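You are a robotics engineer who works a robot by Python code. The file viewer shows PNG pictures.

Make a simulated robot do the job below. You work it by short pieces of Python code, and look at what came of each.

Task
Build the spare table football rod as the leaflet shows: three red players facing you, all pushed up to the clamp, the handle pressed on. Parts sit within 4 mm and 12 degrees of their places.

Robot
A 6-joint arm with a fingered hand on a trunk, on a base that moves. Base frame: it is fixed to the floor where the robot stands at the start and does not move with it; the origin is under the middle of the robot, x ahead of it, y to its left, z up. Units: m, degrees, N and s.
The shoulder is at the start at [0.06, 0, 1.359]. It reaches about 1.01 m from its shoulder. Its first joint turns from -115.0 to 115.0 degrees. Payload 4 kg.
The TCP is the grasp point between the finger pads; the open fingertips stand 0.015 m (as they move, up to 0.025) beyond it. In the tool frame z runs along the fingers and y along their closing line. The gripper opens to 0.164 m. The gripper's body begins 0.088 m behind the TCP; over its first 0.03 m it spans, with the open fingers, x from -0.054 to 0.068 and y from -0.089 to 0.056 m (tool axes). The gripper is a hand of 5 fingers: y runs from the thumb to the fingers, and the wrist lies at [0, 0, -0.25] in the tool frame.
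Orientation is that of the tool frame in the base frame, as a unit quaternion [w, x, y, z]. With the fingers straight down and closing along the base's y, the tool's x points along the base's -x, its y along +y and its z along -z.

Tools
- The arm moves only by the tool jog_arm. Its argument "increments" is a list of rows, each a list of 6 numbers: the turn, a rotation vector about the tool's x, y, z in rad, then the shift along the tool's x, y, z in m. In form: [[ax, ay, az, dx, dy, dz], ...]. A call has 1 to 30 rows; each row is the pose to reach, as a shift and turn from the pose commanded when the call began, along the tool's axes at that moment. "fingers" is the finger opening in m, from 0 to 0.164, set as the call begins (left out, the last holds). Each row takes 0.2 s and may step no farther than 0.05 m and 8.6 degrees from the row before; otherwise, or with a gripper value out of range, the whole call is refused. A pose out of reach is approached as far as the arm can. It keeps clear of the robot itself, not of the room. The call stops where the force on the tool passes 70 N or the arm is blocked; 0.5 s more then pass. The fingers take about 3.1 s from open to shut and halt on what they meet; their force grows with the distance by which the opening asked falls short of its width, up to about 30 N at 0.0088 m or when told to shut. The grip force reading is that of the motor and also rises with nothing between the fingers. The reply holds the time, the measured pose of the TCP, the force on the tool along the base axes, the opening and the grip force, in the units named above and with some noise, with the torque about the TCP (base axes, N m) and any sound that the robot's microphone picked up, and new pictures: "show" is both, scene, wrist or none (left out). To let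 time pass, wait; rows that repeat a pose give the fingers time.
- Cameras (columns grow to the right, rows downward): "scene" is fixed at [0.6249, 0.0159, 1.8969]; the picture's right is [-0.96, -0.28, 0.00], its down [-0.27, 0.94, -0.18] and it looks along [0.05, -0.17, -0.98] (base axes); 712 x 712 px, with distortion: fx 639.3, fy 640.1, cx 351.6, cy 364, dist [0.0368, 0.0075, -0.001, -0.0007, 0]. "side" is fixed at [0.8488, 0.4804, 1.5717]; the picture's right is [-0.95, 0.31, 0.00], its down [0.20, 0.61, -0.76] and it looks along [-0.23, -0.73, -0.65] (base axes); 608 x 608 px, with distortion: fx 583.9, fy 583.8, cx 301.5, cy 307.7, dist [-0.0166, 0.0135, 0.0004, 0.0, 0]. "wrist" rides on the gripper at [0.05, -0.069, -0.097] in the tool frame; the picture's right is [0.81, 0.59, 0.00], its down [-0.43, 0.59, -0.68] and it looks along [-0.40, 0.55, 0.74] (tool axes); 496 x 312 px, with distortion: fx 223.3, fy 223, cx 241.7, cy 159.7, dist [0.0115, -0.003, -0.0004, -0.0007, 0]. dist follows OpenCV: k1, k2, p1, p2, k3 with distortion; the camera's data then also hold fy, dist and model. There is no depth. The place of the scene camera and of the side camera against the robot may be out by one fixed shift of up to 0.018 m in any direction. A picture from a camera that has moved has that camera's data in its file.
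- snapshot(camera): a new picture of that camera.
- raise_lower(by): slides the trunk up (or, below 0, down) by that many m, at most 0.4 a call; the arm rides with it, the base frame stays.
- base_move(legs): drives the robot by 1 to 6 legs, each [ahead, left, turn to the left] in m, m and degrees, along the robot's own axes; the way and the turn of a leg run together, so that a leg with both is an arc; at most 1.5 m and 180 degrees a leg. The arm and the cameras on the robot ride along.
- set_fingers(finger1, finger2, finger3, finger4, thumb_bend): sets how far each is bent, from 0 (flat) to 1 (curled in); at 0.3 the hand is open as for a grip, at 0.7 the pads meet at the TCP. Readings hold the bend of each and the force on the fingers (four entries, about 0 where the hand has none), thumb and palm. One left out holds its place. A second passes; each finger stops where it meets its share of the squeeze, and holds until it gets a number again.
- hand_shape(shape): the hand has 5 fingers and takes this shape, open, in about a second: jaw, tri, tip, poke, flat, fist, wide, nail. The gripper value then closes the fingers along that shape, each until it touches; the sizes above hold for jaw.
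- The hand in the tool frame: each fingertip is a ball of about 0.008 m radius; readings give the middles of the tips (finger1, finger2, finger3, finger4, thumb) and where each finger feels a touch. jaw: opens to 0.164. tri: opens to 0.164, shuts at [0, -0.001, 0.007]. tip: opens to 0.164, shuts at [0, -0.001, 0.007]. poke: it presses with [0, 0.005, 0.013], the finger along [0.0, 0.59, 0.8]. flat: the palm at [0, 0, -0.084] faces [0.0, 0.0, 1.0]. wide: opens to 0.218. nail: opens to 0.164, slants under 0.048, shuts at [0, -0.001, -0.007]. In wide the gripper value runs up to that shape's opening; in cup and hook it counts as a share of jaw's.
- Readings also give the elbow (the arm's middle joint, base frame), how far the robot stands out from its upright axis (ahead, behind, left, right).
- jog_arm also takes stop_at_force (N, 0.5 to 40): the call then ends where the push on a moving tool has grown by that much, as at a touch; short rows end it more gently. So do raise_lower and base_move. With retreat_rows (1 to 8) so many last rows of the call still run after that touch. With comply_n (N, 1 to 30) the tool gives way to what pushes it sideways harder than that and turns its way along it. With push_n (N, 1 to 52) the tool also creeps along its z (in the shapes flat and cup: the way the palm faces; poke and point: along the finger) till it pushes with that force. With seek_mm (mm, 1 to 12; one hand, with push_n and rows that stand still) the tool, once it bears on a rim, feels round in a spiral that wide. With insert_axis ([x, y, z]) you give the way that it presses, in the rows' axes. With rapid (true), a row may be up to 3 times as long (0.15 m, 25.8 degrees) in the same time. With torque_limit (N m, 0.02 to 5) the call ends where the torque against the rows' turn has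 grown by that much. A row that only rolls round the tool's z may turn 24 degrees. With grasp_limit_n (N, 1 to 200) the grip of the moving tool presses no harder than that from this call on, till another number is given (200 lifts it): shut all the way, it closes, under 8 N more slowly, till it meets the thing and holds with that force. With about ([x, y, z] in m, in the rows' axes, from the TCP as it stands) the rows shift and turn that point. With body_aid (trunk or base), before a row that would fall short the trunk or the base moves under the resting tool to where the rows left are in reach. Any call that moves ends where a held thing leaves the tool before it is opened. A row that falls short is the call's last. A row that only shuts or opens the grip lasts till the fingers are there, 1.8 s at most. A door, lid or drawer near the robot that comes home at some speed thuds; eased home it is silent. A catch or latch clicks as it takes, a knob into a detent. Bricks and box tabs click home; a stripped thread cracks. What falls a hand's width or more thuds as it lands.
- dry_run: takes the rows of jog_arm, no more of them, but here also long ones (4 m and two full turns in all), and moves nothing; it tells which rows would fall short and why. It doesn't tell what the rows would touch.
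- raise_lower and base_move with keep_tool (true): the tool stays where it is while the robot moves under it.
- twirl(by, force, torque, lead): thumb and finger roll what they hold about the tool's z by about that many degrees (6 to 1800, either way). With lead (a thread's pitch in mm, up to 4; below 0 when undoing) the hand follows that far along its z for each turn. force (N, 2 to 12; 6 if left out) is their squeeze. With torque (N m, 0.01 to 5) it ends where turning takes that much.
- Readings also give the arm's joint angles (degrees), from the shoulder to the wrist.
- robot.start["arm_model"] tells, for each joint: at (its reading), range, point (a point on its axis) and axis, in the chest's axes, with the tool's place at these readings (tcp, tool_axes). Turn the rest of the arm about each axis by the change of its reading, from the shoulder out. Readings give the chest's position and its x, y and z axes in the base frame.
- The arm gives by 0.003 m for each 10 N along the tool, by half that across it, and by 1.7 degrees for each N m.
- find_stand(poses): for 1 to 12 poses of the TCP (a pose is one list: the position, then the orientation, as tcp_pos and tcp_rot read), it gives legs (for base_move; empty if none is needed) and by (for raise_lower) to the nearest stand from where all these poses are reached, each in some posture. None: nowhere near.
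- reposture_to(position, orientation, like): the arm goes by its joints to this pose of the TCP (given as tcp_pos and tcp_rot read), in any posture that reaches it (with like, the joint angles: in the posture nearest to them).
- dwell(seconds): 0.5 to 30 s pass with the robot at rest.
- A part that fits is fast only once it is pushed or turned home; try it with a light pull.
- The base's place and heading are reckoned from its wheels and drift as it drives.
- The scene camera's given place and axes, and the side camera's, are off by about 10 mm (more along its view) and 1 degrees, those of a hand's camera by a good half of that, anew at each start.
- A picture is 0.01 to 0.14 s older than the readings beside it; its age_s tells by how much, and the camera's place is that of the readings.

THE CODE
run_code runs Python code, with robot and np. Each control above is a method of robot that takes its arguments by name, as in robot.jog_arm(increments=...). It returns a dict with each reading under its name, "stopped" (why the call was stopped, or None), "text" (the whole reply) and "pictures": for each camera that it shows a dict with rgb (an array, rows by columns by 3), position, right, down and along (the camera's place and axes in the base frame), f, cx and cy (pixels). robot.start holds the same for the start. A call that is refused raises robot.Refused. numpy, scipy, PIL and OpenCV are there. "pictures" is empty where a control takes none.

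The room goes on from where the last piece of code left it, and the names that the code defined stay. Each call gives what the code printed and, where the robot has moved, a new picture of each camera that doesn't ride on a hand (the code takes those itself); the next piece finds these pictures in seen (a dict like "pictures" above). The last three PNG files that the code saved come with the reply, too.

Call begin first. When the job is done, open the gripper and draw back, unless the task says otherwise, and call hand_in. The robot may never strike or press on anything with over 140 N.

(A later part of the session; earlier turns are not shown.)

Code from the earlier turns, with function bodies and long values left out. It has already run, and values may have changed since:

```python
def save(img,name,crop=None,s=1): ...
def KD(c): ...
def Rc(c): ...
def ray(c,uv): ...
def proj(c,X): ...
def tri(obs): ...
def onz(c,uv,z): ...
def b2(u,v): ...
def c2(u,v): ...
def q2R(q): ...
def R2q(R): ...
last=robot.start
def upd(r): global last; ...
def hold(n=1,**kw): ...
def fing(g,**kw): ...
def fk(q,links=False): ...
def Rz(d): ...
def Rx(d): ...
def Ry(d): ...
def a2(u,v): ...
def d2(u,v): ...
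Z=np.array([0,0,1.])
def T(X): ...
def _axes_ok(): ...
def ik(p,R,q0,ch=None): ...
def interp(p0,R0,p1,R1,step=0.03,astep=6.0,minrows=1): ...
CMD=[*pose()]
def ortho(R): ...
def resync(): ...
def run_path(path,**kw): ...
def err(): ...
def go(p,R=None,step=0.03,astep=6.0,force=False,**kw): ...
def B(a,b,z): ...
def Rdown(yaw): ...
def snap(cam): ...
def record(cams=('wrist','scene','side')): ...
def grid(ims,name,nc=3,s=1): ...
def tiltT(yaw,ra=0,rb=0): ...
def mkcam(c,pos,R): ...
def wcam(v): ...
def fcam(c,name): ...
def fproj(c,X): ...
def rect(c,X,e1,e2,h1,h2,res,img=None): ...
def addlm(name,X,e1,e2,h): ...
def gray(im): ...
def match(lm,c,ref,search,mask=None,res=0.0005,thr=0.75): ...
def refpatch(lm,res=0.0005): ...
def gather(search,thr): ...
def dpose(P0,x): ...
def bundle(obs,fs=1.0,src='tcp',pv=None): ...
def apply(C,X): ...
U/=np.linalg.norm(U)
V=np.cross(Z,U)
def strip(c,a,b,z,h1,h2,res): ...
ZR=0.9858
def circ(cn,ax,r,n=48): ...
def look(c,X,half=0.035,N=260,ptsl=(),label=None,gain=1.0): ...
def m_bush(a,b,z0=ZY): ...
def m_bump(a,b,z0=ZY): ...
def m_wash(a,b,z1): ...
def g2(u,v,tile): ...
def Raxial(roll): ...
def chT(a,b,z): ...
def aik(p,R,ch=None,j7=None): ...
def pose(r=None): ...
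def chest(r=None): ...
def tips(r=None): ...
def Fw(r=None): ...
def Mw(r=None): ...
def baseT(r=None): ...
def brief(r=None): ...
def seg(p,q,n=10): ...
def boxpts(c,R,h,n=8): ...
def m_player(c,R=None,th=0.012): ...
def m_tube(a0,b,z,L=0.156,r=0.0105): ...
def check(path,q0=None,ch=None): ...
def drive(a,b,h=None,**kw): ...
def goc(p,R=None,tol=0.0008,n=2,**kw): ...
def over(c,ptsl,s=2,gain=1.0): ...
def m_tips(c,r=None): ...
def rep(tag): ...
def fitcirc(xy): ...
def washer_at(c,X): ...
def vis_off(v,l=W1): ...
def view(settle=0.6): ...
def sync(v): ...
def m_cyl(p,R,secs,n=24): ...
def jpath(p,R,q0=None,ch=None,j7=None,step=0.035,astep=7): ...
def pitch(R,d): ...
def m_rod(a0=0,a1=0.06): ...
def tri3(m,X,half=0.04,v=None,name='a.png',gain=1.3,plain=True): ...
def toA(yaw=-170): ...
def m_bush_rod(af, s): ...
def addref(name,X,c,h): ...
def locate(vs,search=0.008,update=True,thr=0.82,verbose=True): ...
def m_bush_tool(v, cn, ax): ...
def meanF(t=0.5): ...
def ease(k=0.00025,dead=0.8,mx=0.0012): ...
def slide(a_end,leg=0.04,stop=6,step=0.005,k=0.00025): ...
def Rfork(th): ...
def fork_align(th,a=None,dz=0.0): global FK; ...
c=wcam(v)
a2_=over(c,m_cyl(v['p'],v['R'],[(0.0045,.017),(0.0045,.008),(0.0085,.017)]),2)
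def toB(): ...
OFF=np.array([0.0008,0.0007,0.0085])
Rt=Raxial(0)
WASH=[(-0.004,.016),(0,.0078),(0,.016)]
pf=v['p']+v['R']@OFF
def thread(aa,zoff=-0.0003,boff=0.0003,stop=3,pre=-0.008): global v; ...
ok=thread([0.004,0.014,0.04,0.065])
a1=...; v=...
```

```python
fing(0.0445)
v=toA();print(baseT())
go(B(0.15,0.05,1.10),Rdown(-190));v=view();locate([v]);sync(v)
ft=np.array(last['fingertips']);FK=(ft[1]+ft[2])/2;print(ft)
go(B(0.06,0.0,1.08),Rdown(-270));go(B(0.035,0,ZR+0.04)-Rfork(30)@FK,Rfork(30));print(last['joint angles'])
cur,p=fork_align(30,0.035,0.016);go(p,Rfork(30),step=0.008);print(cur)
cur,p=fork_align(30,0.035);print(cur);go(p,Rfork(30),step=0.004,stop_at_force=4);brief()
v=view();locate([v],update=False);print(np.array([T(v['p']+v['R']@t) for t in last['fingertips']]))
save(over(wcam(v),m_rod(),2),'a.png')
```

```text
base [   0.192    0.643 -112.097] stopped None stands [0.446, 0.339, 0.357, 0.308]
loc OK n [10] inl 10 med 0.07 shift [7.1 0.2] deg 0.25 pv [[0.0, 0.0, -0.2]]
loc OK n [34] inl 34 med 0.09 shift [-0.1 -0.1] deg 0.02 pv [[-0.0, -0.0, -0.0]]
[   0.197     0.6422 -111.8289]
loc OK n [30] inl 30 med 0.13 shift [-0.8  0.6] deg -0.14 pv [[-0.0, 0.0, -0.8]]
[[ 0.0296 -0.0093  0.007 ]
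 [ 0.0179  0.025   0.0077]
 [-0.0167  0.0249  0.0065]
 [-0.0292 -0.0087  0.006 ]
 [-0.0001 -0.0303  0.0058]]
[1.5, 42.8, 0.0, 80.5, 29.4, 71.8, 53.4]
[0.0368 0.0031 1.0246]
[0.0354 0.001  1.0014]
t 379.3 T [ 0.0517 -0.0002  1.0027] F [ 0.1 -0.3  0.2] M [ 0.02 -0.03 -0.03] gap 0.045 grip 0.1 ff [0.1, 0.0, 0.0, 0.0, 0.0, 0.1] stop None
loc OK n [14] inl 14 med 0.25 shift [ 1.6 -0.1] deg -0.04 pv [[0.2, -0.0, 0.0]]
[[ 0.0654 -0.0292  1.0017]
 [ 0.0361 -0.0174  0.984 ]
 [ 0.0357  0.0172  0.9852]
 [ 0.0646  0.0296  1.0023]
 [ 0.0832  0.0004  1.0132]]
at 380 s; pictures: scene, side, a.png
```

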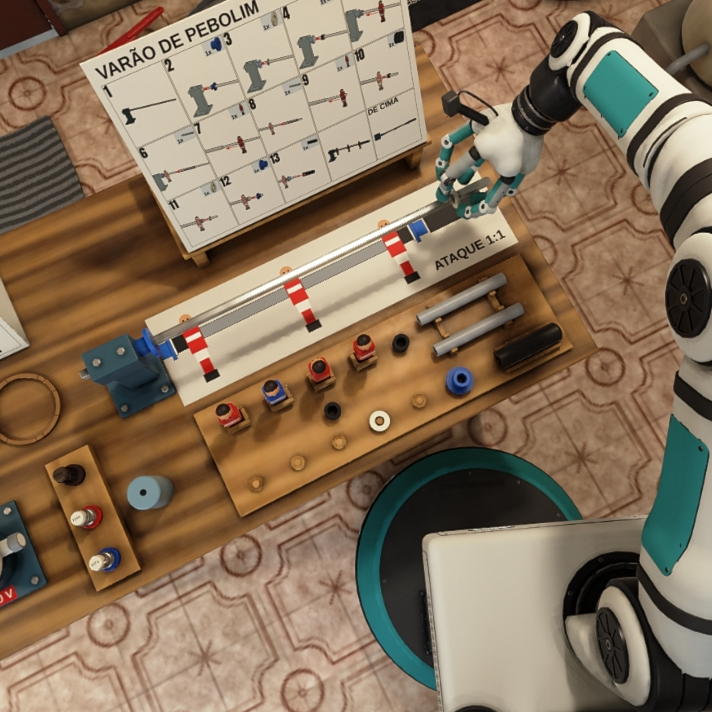

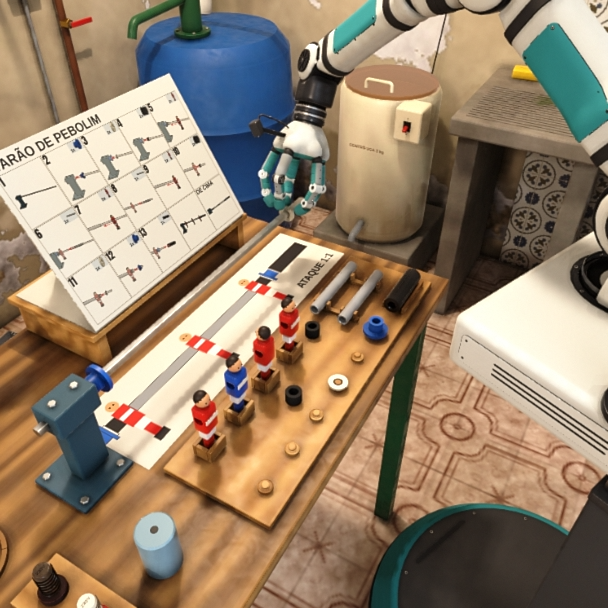

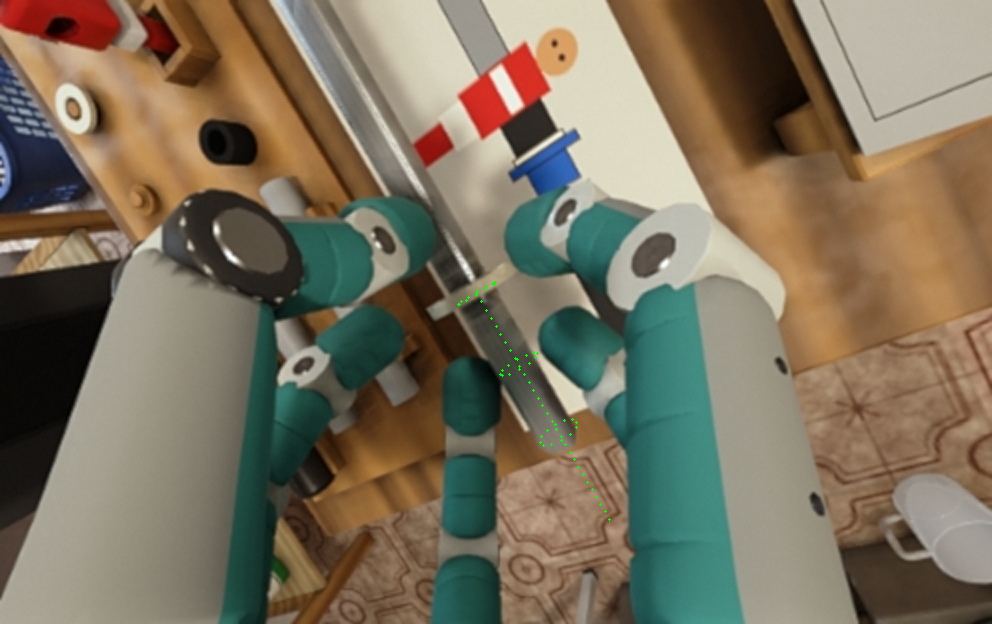

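```python
def fork_push(plan,stop=4):
    ims=[]
    for a,th,step in plan:
        cur,p=fork_align(th,a)
        p0,R0=CMD;f0=p0+R0@FK;f1=p+Rfork(th)@FK
        path=[(q-R@FK,R) for q,R in interp(f0,R0,f1,Rfork(th),step,3)]
        q,we,wm_,wj=check(path);assert we==0 and wm_>0.5,(q,wm_)
        r=run_path(path,stop_at_force=stop);print(cur,a,'F',Fw().round(1),r['finger forces'])
        ims.append(snap('wrist')['rgb'][70:240,150:350])
        if r['stopped']: break
    cur,p=fork_align(th);print('end',cur,meanF(),last['finger forces'])
    return ims
ims=fork_push([(0.07,30,0.004),(0.12,35,0.005),(0.2,43,0.005),(0.28,50,0.005),(0.36,50,0.005),(0.44,50,0.005),(0.52,50,0.005),(0.548,50,0.002)])
grid(ims,'a.png',4,2)
v=view();cs=tri3(m_bush_rod(0.552,1),B(0.555,0,ZR),half=0.05,v=v,name='b.png',gain=1.5)
```

```text
[ 0.0358 -0.0001  0.9847] 0.07 F [0.3 0.  0.4] [0.1, 0.0, 0.0, 0.1, 0.0, 0.0]
[0.0691 0.0012 0.9846] 0.12 F [-0.6 -0.  -0.4] [0.1, 0.0, 0.0, 0.0, 0.0, 0.0]
too few landmarks [1]
[ 0.1173 -0.0013  0.9871] 0.2 F [-0.4  0.1  0.1] [0.1, 0.0, 0.1, 0.1, 0.1, 0.0]
[0.2034 0.0014 0.9859] 0.28 F [-0.  -0.4  0. ] [0.0, 0.0, 0.0, 0.1, 0.0, 0.0]
[0.28   0.0009 0.985 ] 0.36 F [ 0.3 -0.7 -0.1] [0.0, 0.1, 0.0, 0.1, 0.1, 0.0]
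[ 0.3584 -0.0006  0.9856] 0.44 F [-1.4  0.7 -0.5] [0.1, 0.1, 0.0, 0.0, 0.1, 0.0]
too few landmarks [1]
[0.4391 0.0008 0.9838] 0.52 F [ 0.7  0.3 -0.4] [0.0, 0.0, 0.0, 0.1, 0.0, 0.1]
too few landmarks [1]
STOPPED stopped in row 15: the force on the tool changed by as much as was asked; the commanded pose now lies on the row's line, as far along as the tool got
[ 0.5198 -0.0006  0.9856] 0.548 F [-4.2  0.1 -0.1] [0.0, 0.8, 2.5, 0.0, 0.0, 0.1]
too few landmarks [0]
end [0.54   0.0006 0.9863] [-3.9164  0.05   -0.35  ] [0.0, 1.6, 2.4, 0.1, 0.1, 0.1]
at 414 s; pictures: scene, side, a.png, b.png
```

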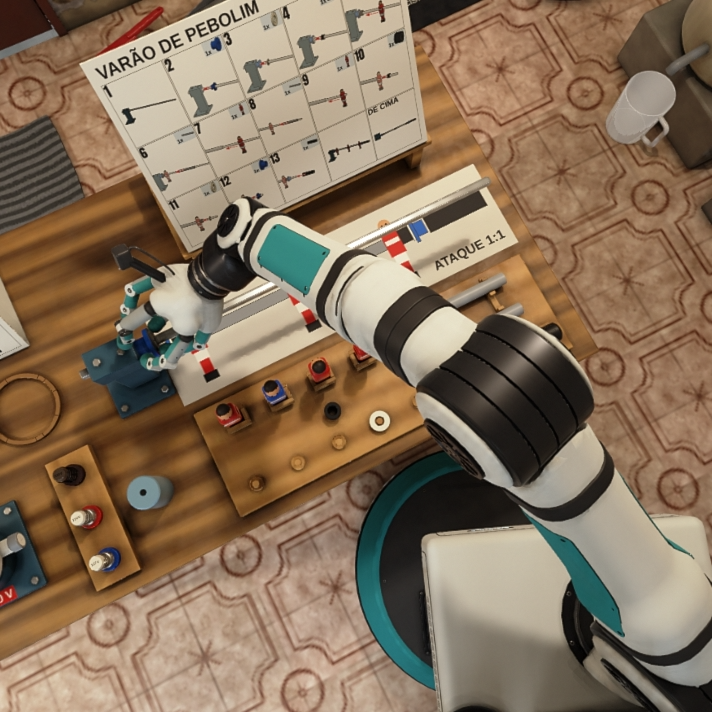

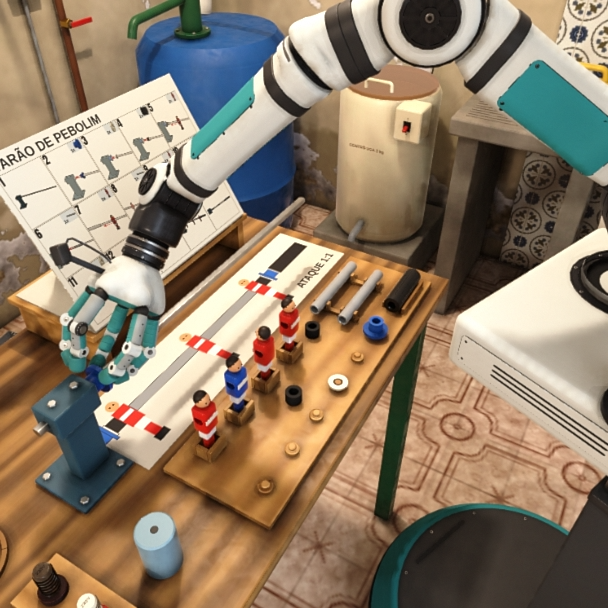

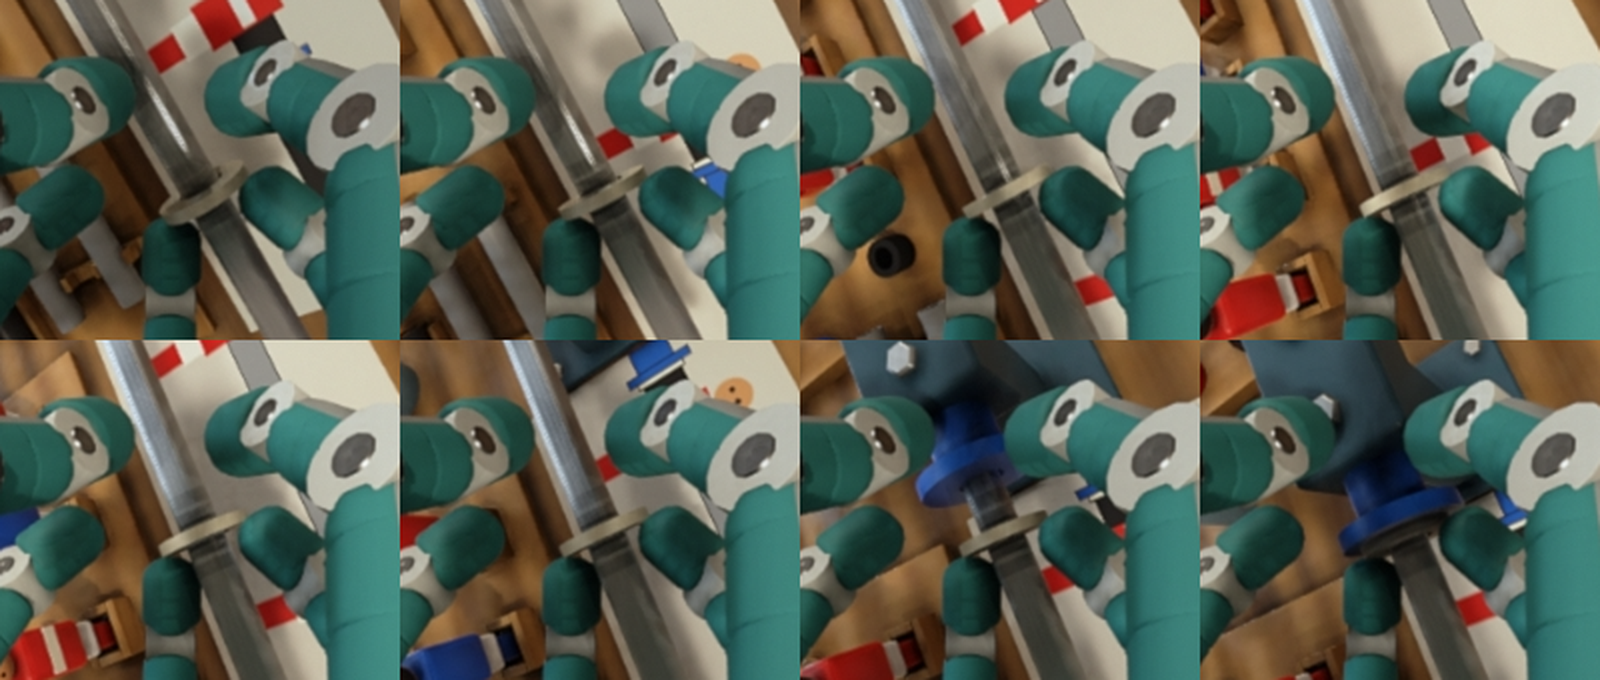

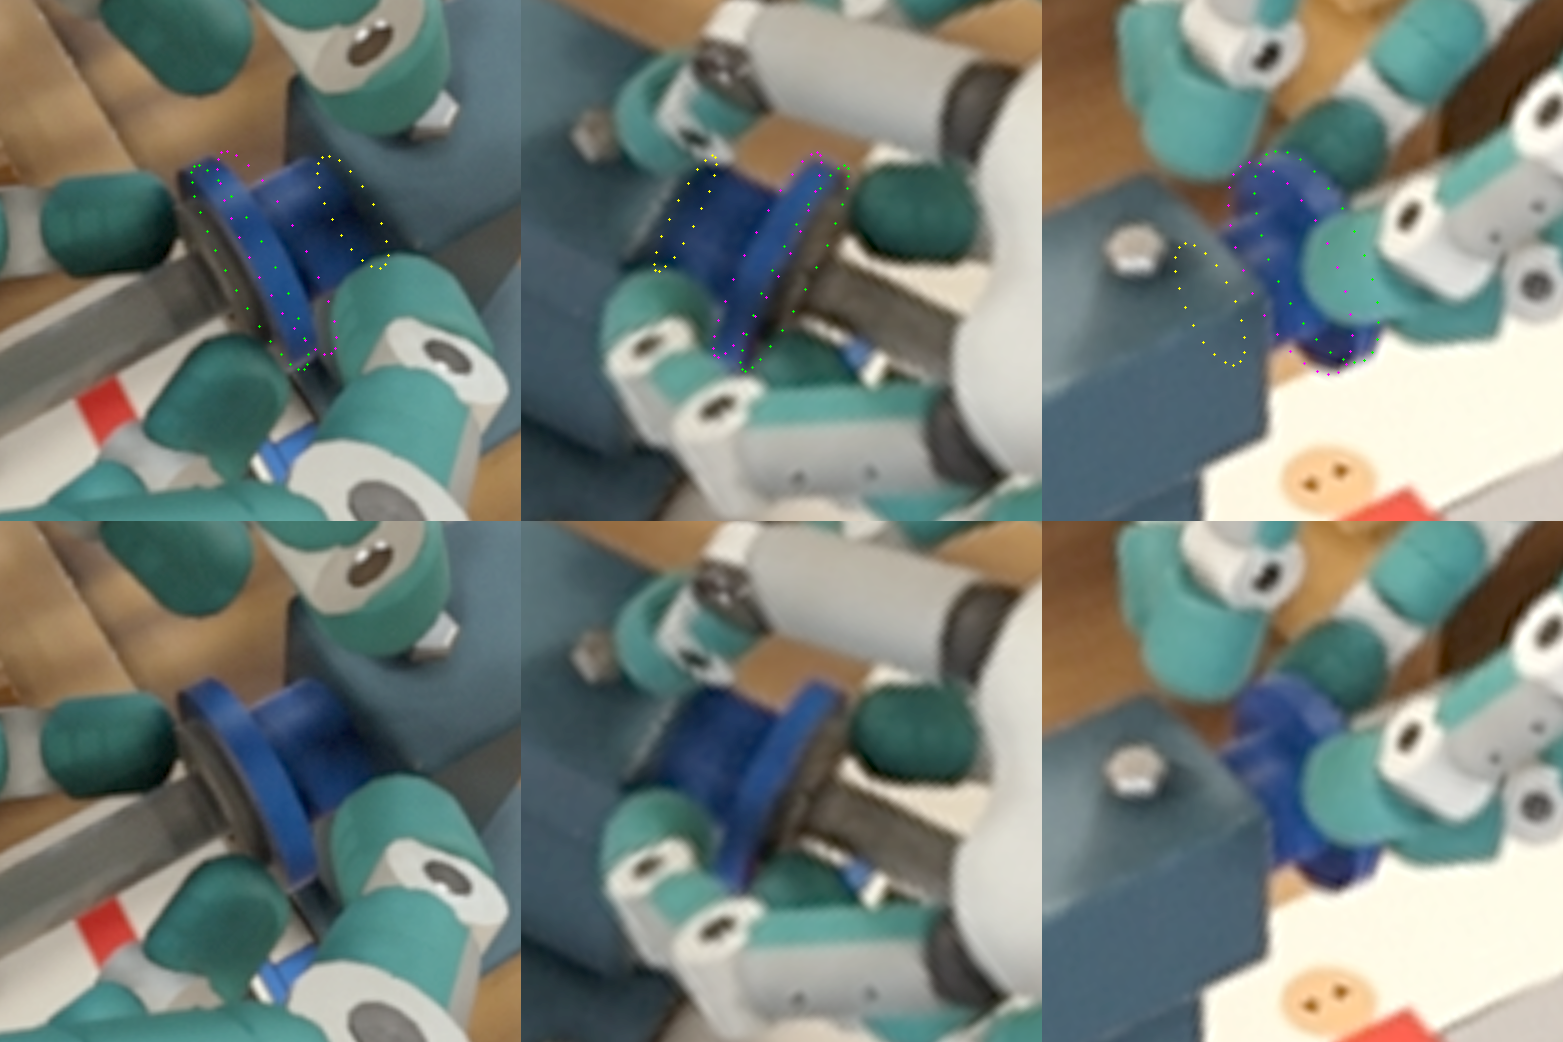

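```python
go(CMD[0]-0.03*U,step=0.01);go(CMD[0]+0.07*Z-0.02*U)
go(B(0.35,0.08,1.11),Rdown(-220));go(B(0.21,0.15,1.09),Rdown(-176))
v=view();locate([v]);sync(v)
Rg=tiltT(-176,0,-8);GC=B(0.2152,0.1434,0.8738)
pg=GC-Rg@[0,0,0.0067]
go(pg-Rg[:,2]*0.12,Rg);v=view();locate([v]);sync(v)
go(pg-Rg[:,2]*0.045,Rg,step=0.01,stop_at_force=3);brief()
v=view();print(T(v['p']),T(CMD[0]));c=wcam(v);save(over(c,m_bump(0.2152,0.1434)+[m_tips(c)],3,1.3),'a.png')
save(snap('side')['rgb'],'b.png',(220,180,420,400),4)
```

```text
loc OK n [42] inl 38 med 0.1 shift [0.8 0.3] deg 0.08 pv [[0.0, 0.0, -0.3]]
loc OK n [21] inl 19 med 0.1 shift [ 0.3 -0.1] deg -0.02 pv [[0.0, -0.0, -0.7]]
t 426.8 T [0.2106 0.1438 0.9256] F [ 0.2  0.5 -0.3] M [-0.01 -0.02  0.01] gap 0.0446 grip 0.0 ff [0.0, 0.0, 0.0, 0.0, 0.0, 0.1] stop None
[0.2107 0.1446 0.9254] [0.208  0.1434 0.925 ]
at 427 s; pictures: scene, side, a.png, b.png
```

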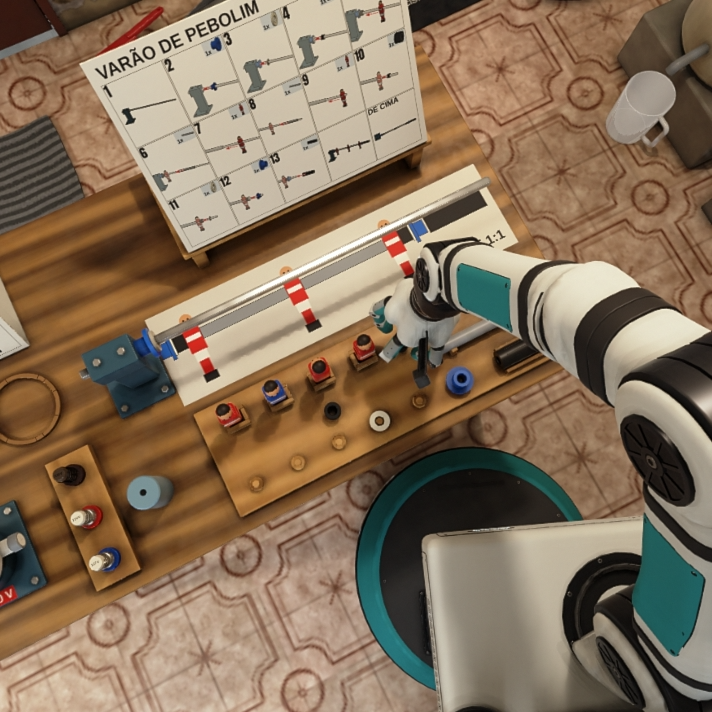

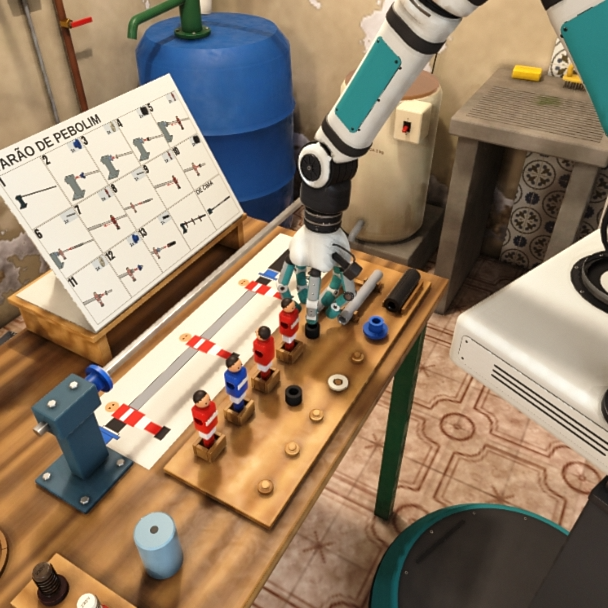

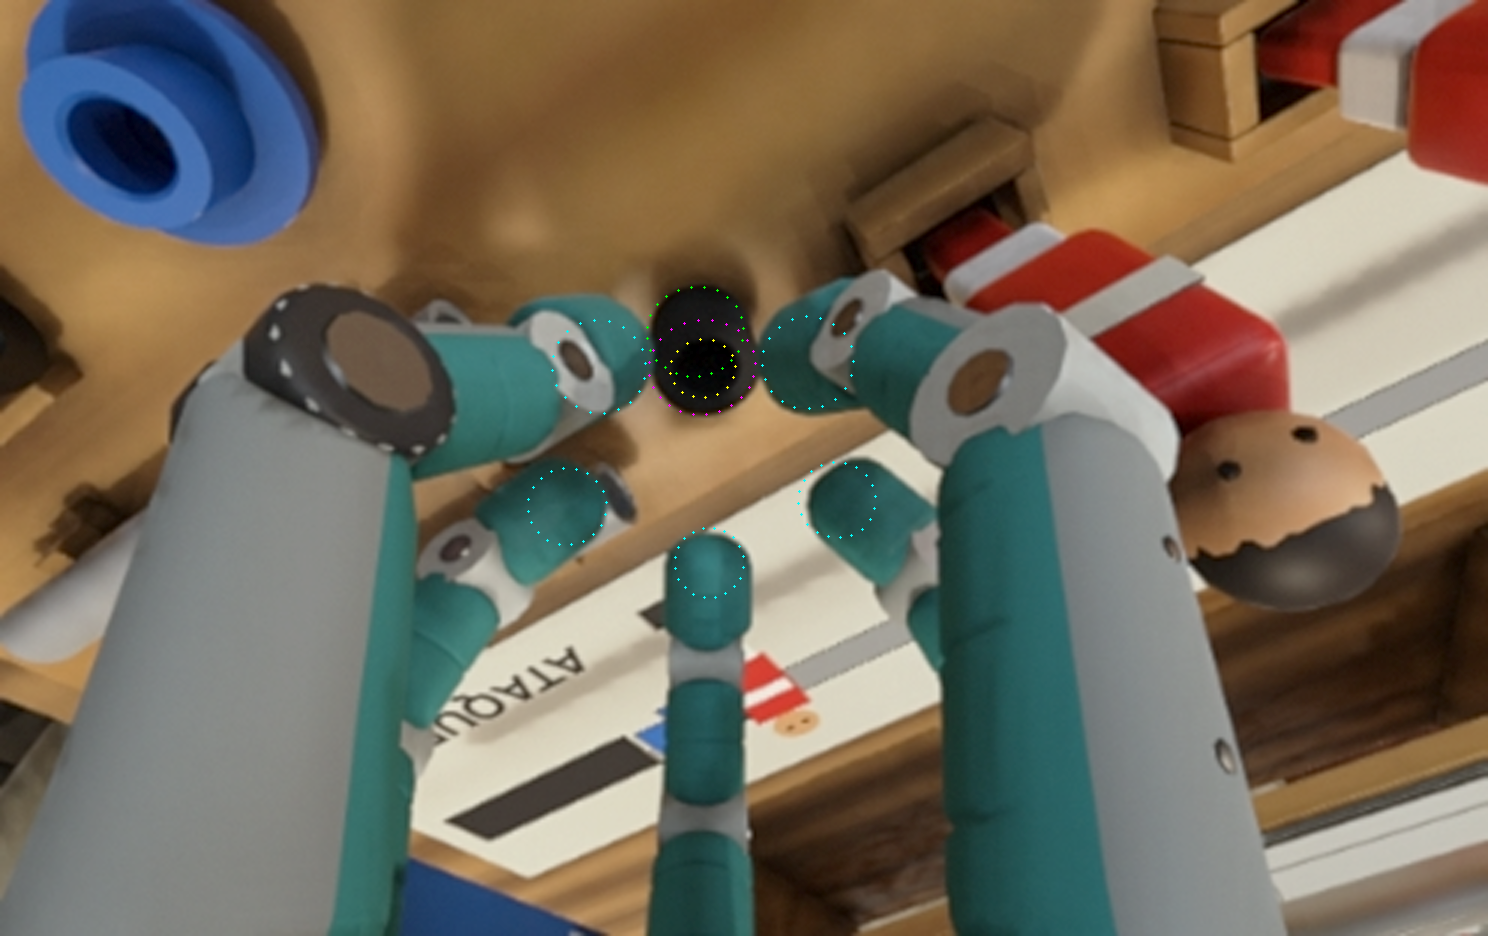

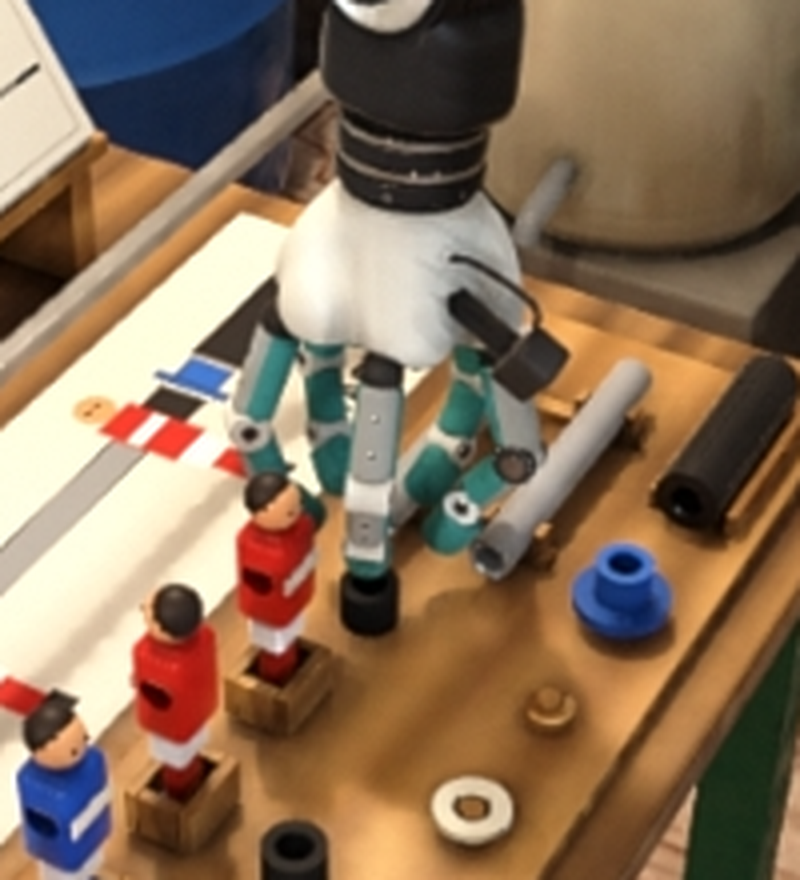

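```python
sync(v);fing(0.040);hold(4)
r=go(pg-Rg[:,2]*0.015,Rg,step=0.005,stop_at_force=2.5);v=view();print(T(v['p']),T(CMD[0]));sync(v)
if not r['stopped']:
    r=go(pg,Rg,step=0.003,stop_at_force=2.5);brief()
v=view();print(T(v['p']),T(pg));print(np.array([T(v['p']+v['R']@t) for t in last['fingertips']]))
a1=over(wcam(v),m_bump(0.2152,0.1434),2,1.4)
if not r['stopped']:
    hold(8,fingers=0.0,grasp_limit_n=7);hold(4);brief();print(np.array(last['fingertips']),last.get('touch'))
    v=view();vg=v;a2_=over(wcam(v),m_bump(0.2152,0.1434),2,1.4);grid([a1,a2_],'a.png',1)
```

```text
[0.2116 0.1431 0.8939] [0.2122 0.1434 0.8953]
t 433.0 T [0.2134 0.1452 0.88  ] F [ 0.3  0.5 -0.5] M [ 0.03  0.   -0.03] gap 0.0402 grip 0.1 ff [0.0, 0.0, 0.0, 0.0, 0.0, 0.0] stop None
[0.2142 0.144  0.8805] [0.2143 0.1434 0.8804]
[[0.2409 0.1545 0.8768]
 [0.2338 0.1222 0.8754]
 [0.1998 0.1203 0.8714]
 [0.1875 0.1512 0.8692]
 [0.2129 0.171  0.8742]]
t 437.5 T [0.2133 0.1452 0.8805] F [ 0.1 -0.8  0.3] M [-0.01 -0.    0.01] gap 0.0005 grip 7.1 ff [0.0, 0.0, 0.0, 0.0, 0.0, 0.1] stop None
[[ 0.0087 -0.0029  0.0099]
 [ 0.0053  0.0067  0.0116]
 [-0.0048  0.0065  0.0108]
 [-0.0081 -0.0028  0.0099]
 [ 0.0001 -0.0101  0.0077]] None
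at 438 s; pictures: scene, side, a.png
```

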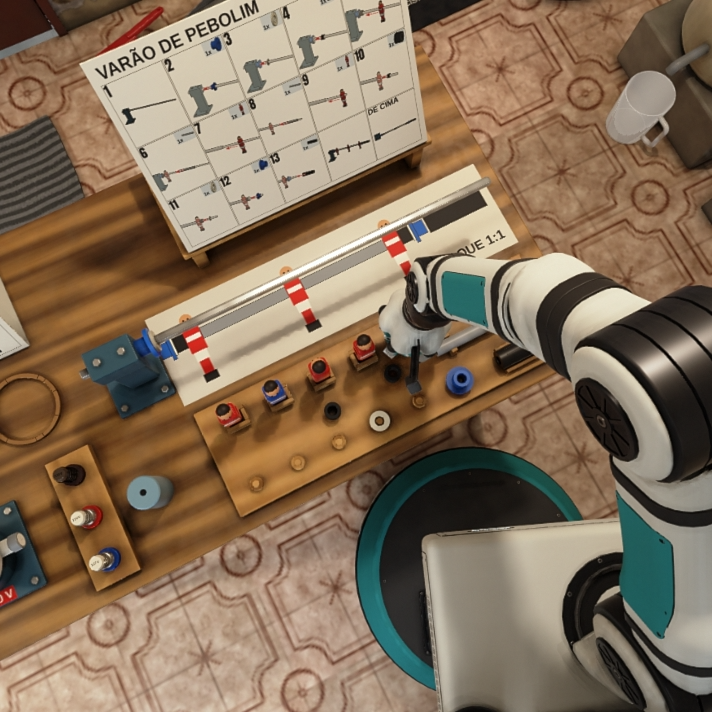

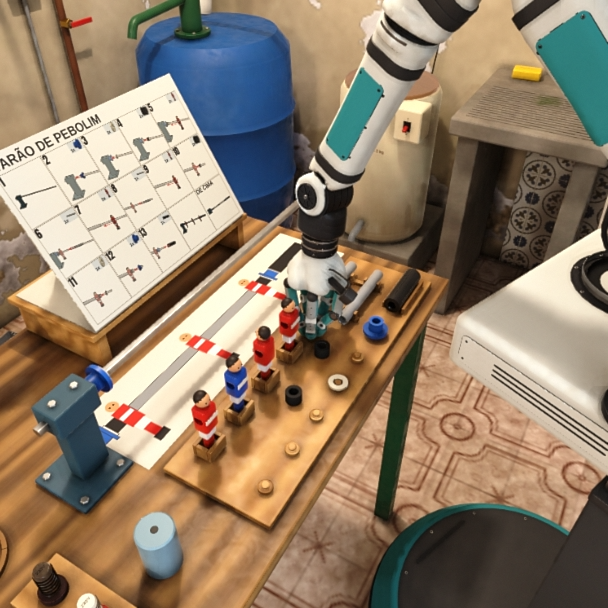

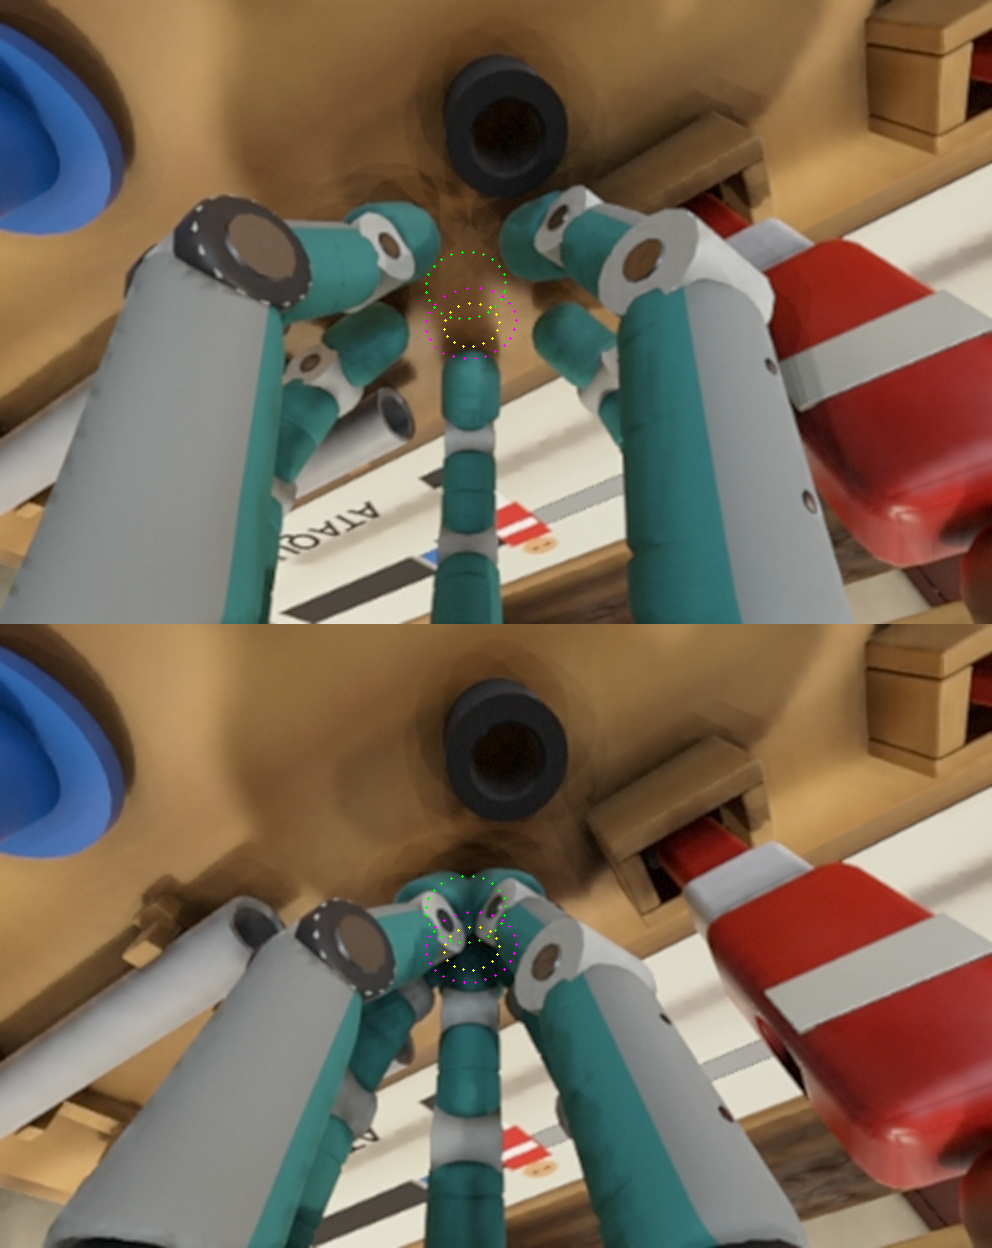

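```python
LOG=[]
def upd(r):
    global last
    if 'tcp_pos' in r:
        last=r;LOG.append({k:x for k,x in r.items() if k!='pictures'})
        for k in r:
            if 'sound' in k or 'heard' in k: print('SOUND',k,r[k])
    return r
print(last['text'])
go(pg-Rg[:,2]*0.12,Rg,step=0.015)
upd(robot.hand_shape(shape='wide'))
go(B(0.2,0.22,1.08),Rdown(-150))
v=view();locate([v]);sync(v);c=wcam(v)
ms=m_tube(0.1742,0.1257,0.8815)+m_tube(0.1737,0.1818,0.8815)+m_player(B(0.2805,0.1345,0.9395))[2:3]
save(over(c,ms,3,1.2),'a.png')
im=rect(c,B(0.24,0.19,0.8805),U,V,150,150,0.0002).astype(float);m=(im.sum(2)<170).astype(np.uint8)
sc=fcam(snap('scene'),'scene');sd=fcam(snap('side'),'side')
X,e=tri([(sc,(393,372)),(sd,(321,345))]);print(T(X),e)
grid([look(k,X,0.03,400,m_bump(*T(X)[:2]),gain=1.5) for k in (c,sc,sd)],'b.png',3)
```

```text
time_s: 438.1
tcp_pos: [0.5902, -0.235, 0.8805]
tcp_rot: [-0.023, 0.923, 0.379, 0.065]
ft_force: [-0.6, -0.3, -0.4]
mean force: [0.31, 0.25, 0.65]
moment: [0.0, 0.0, 0.01]
finger_gap: 0.0005
grip_force: 6.3
shape: jaw
bend: [0.67, 0.66, 0.66, 0.67, 0.7]
finger forces: [0.0, 0.1, 0.0, 0.0, 0.1, 0.0]
fingertips: [[0.0087, -0.0029, 0.0099], [0.0053, 0.0067, 0.0116], [-0.0048, 0.0065, 0.0108], [-0.0081, -0.0028, 0.0099], [0.0001, -0.0101, 0.0077]]
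joint angles: [-22.3, 35.6, 0.0, 120.2, 18.6, 25.3, -20.3]
elbow: [0.4344, -0.103, 1.4825]
trunk travel left (down, up): [-0.746, 0.244]
robot x, y, heading: [0.2529, 0.1312, -71.0]
stands out: [0.518, 0.338, 0.308, 0.308]
chest position: [0.2592, 0.1269, 1.2176]
chest axes: [[0.327, -0.945, -0.0013], [0.945, 0.327, -0.0015], [0.0019, -0.0008, 1.0]]
loc OK n [52] inl 52 med 0.08 shift [ 0.2 -0.3] deg 0.01 pv [[0.0, -0.0, 0.6]]
[0.2504 0.1817 0.88  ] [0.0007677516300240352, 0.0007677516300241786]
at 444 s; pictures: scene, side, a.png, b.png
```

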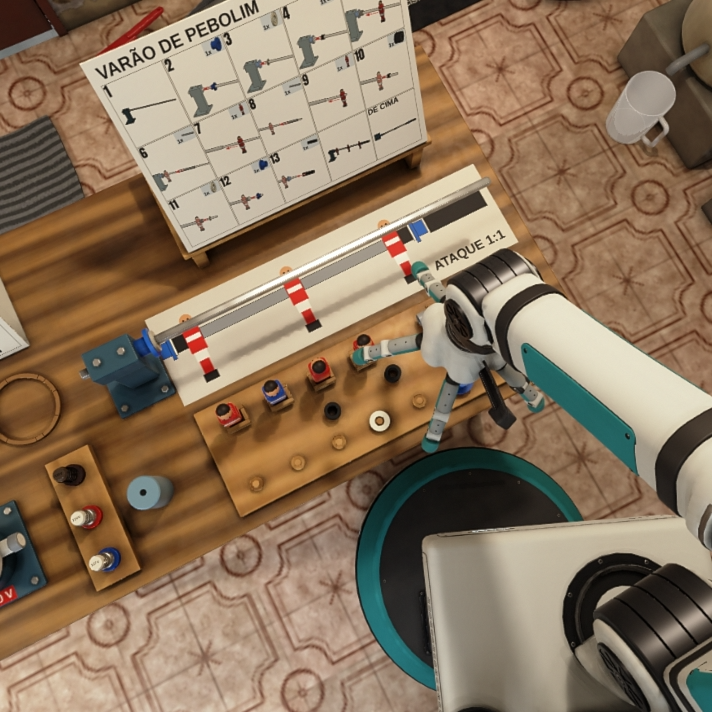

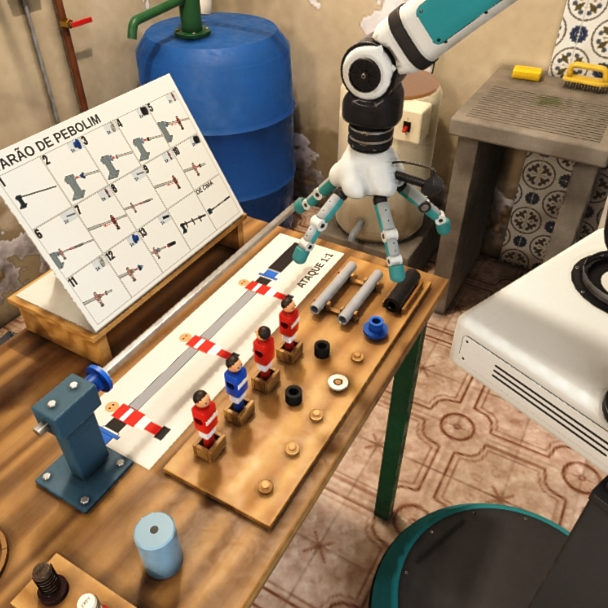

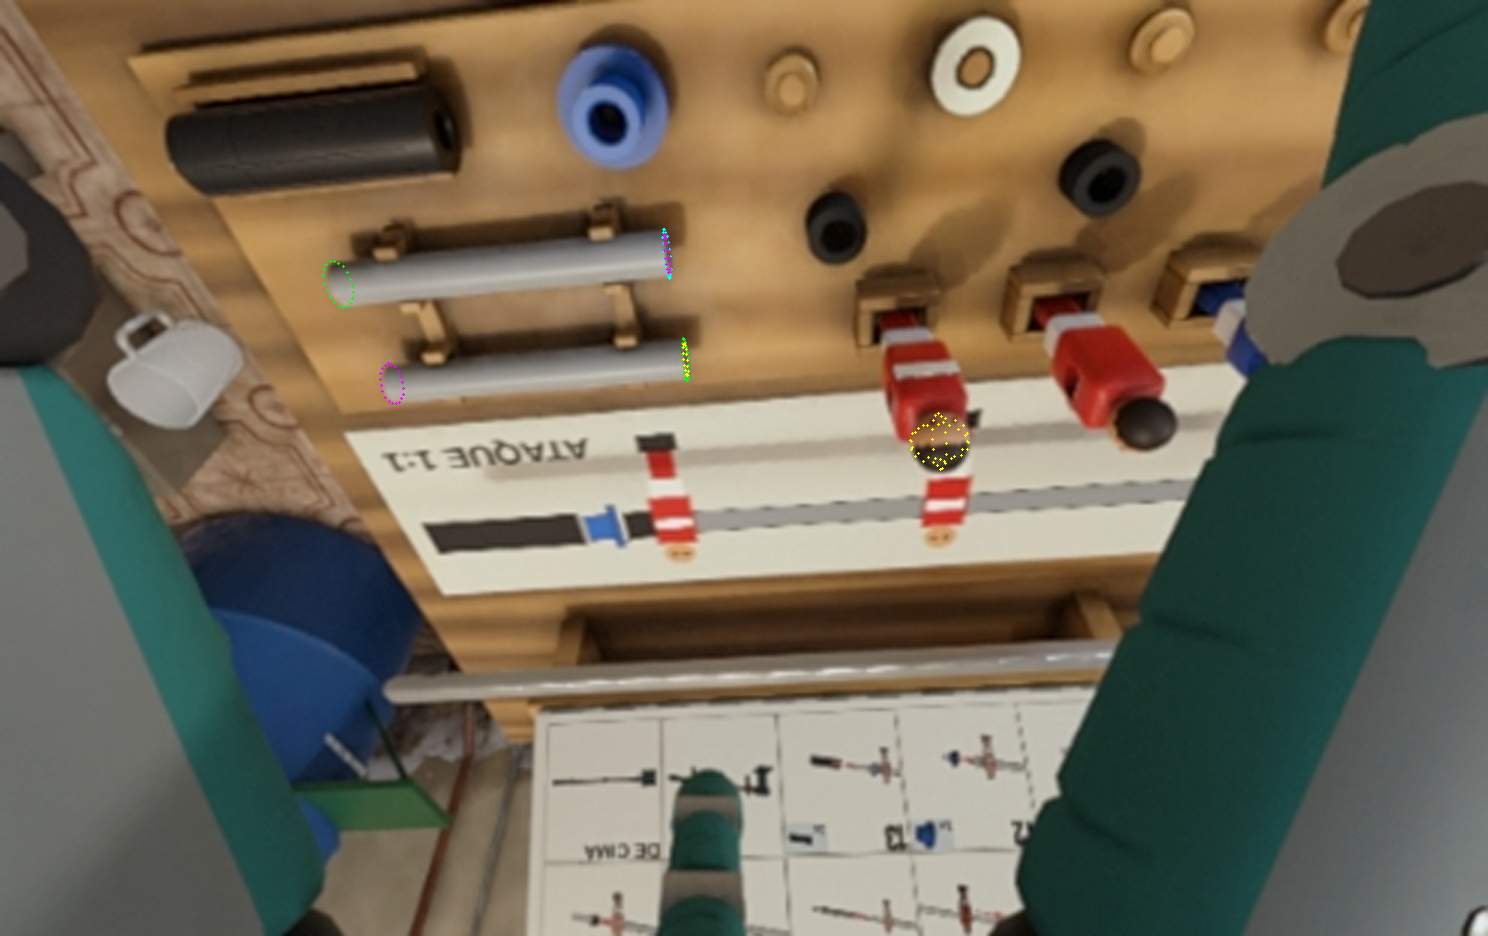

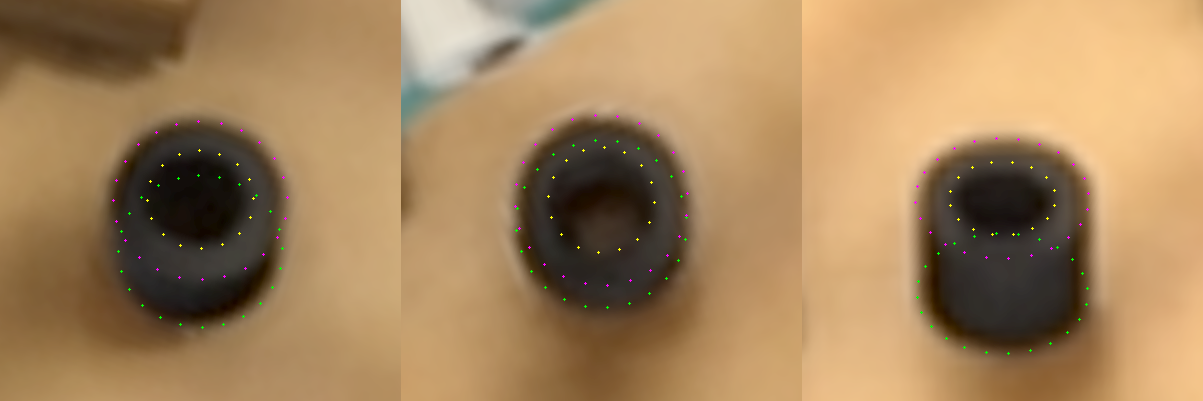

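```python
go(B(0.3,0.22,1.08),Rdown(-188))
upd(robot.hand_shape(shape='jaw'));fing(0.046);hold(6)
upd(robot.raise_lower(by=-0.06,keep_tool=True));resync()
Rg=tiltT(-188,-10,0);GC=B(0.3633,0.193,0.8745);pg=GC-Rg@[0,0,0.0067]
print(aik(pg,Rg))
go(pg-Rg[:,2]*0.16,Rg);v=view();locate([v]);sync(v)
ims=[]
for d in [0.10,0.06,0.04,0.03]:
    r=go(pg-Rg[:,2]*d,Rg,step=0.005,stop_at_force=2.5);v=view();print(d,T(v['p']),T(CMD[0]),r['finger_gap'],r['finger forces'],r['chest position'][2]);sync(v)
    ims.append(over(wcam(v),m_bump(0.3633,0.193),1.6,1.4))
    if r['stopped']: break
grid(ims,'a.png',2)
```

```text
(array([-50.1525,  22.8065,   0.    , 130.3317, -14.8629,  18.5739,  50.0829]), 16.668279728619495)
loc OK n [34] inl 33 med 0.16 shift [-0.1  0.1] deg -0.05 pv [[-0.0, 0.0, 0.7]]
0.1 [0.3626 0.211  0.9802] [0.3633 0.2115 0.9796] 0.045 [0.0, 0.0, 0.0, 0.0, 0.0, 0.0] 1.1602
0.06 [0.3626 0.2046 0.9395] [0.3633 0.2046 0.9402] 0.045 [0.1, 0.0, 0.0, 0.0, 0.0, 0.1] 1.1615
0.04 [0.3631 0.2001 0.9223] [0.3633 0.2011 0.9205] 0.045 [0.0, 0.0, 0.0, 0.0, 0.1, 0.1] 1.1615
0.03 [0.365  0.2006 0.9107] [0.3633 0.1994 0.9106] 0.045 [0.0, 0.0, 0.0, 0.0, 0.0, 0.1] 1.1615
at 464 s; pictures: scene, side, a.png
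```

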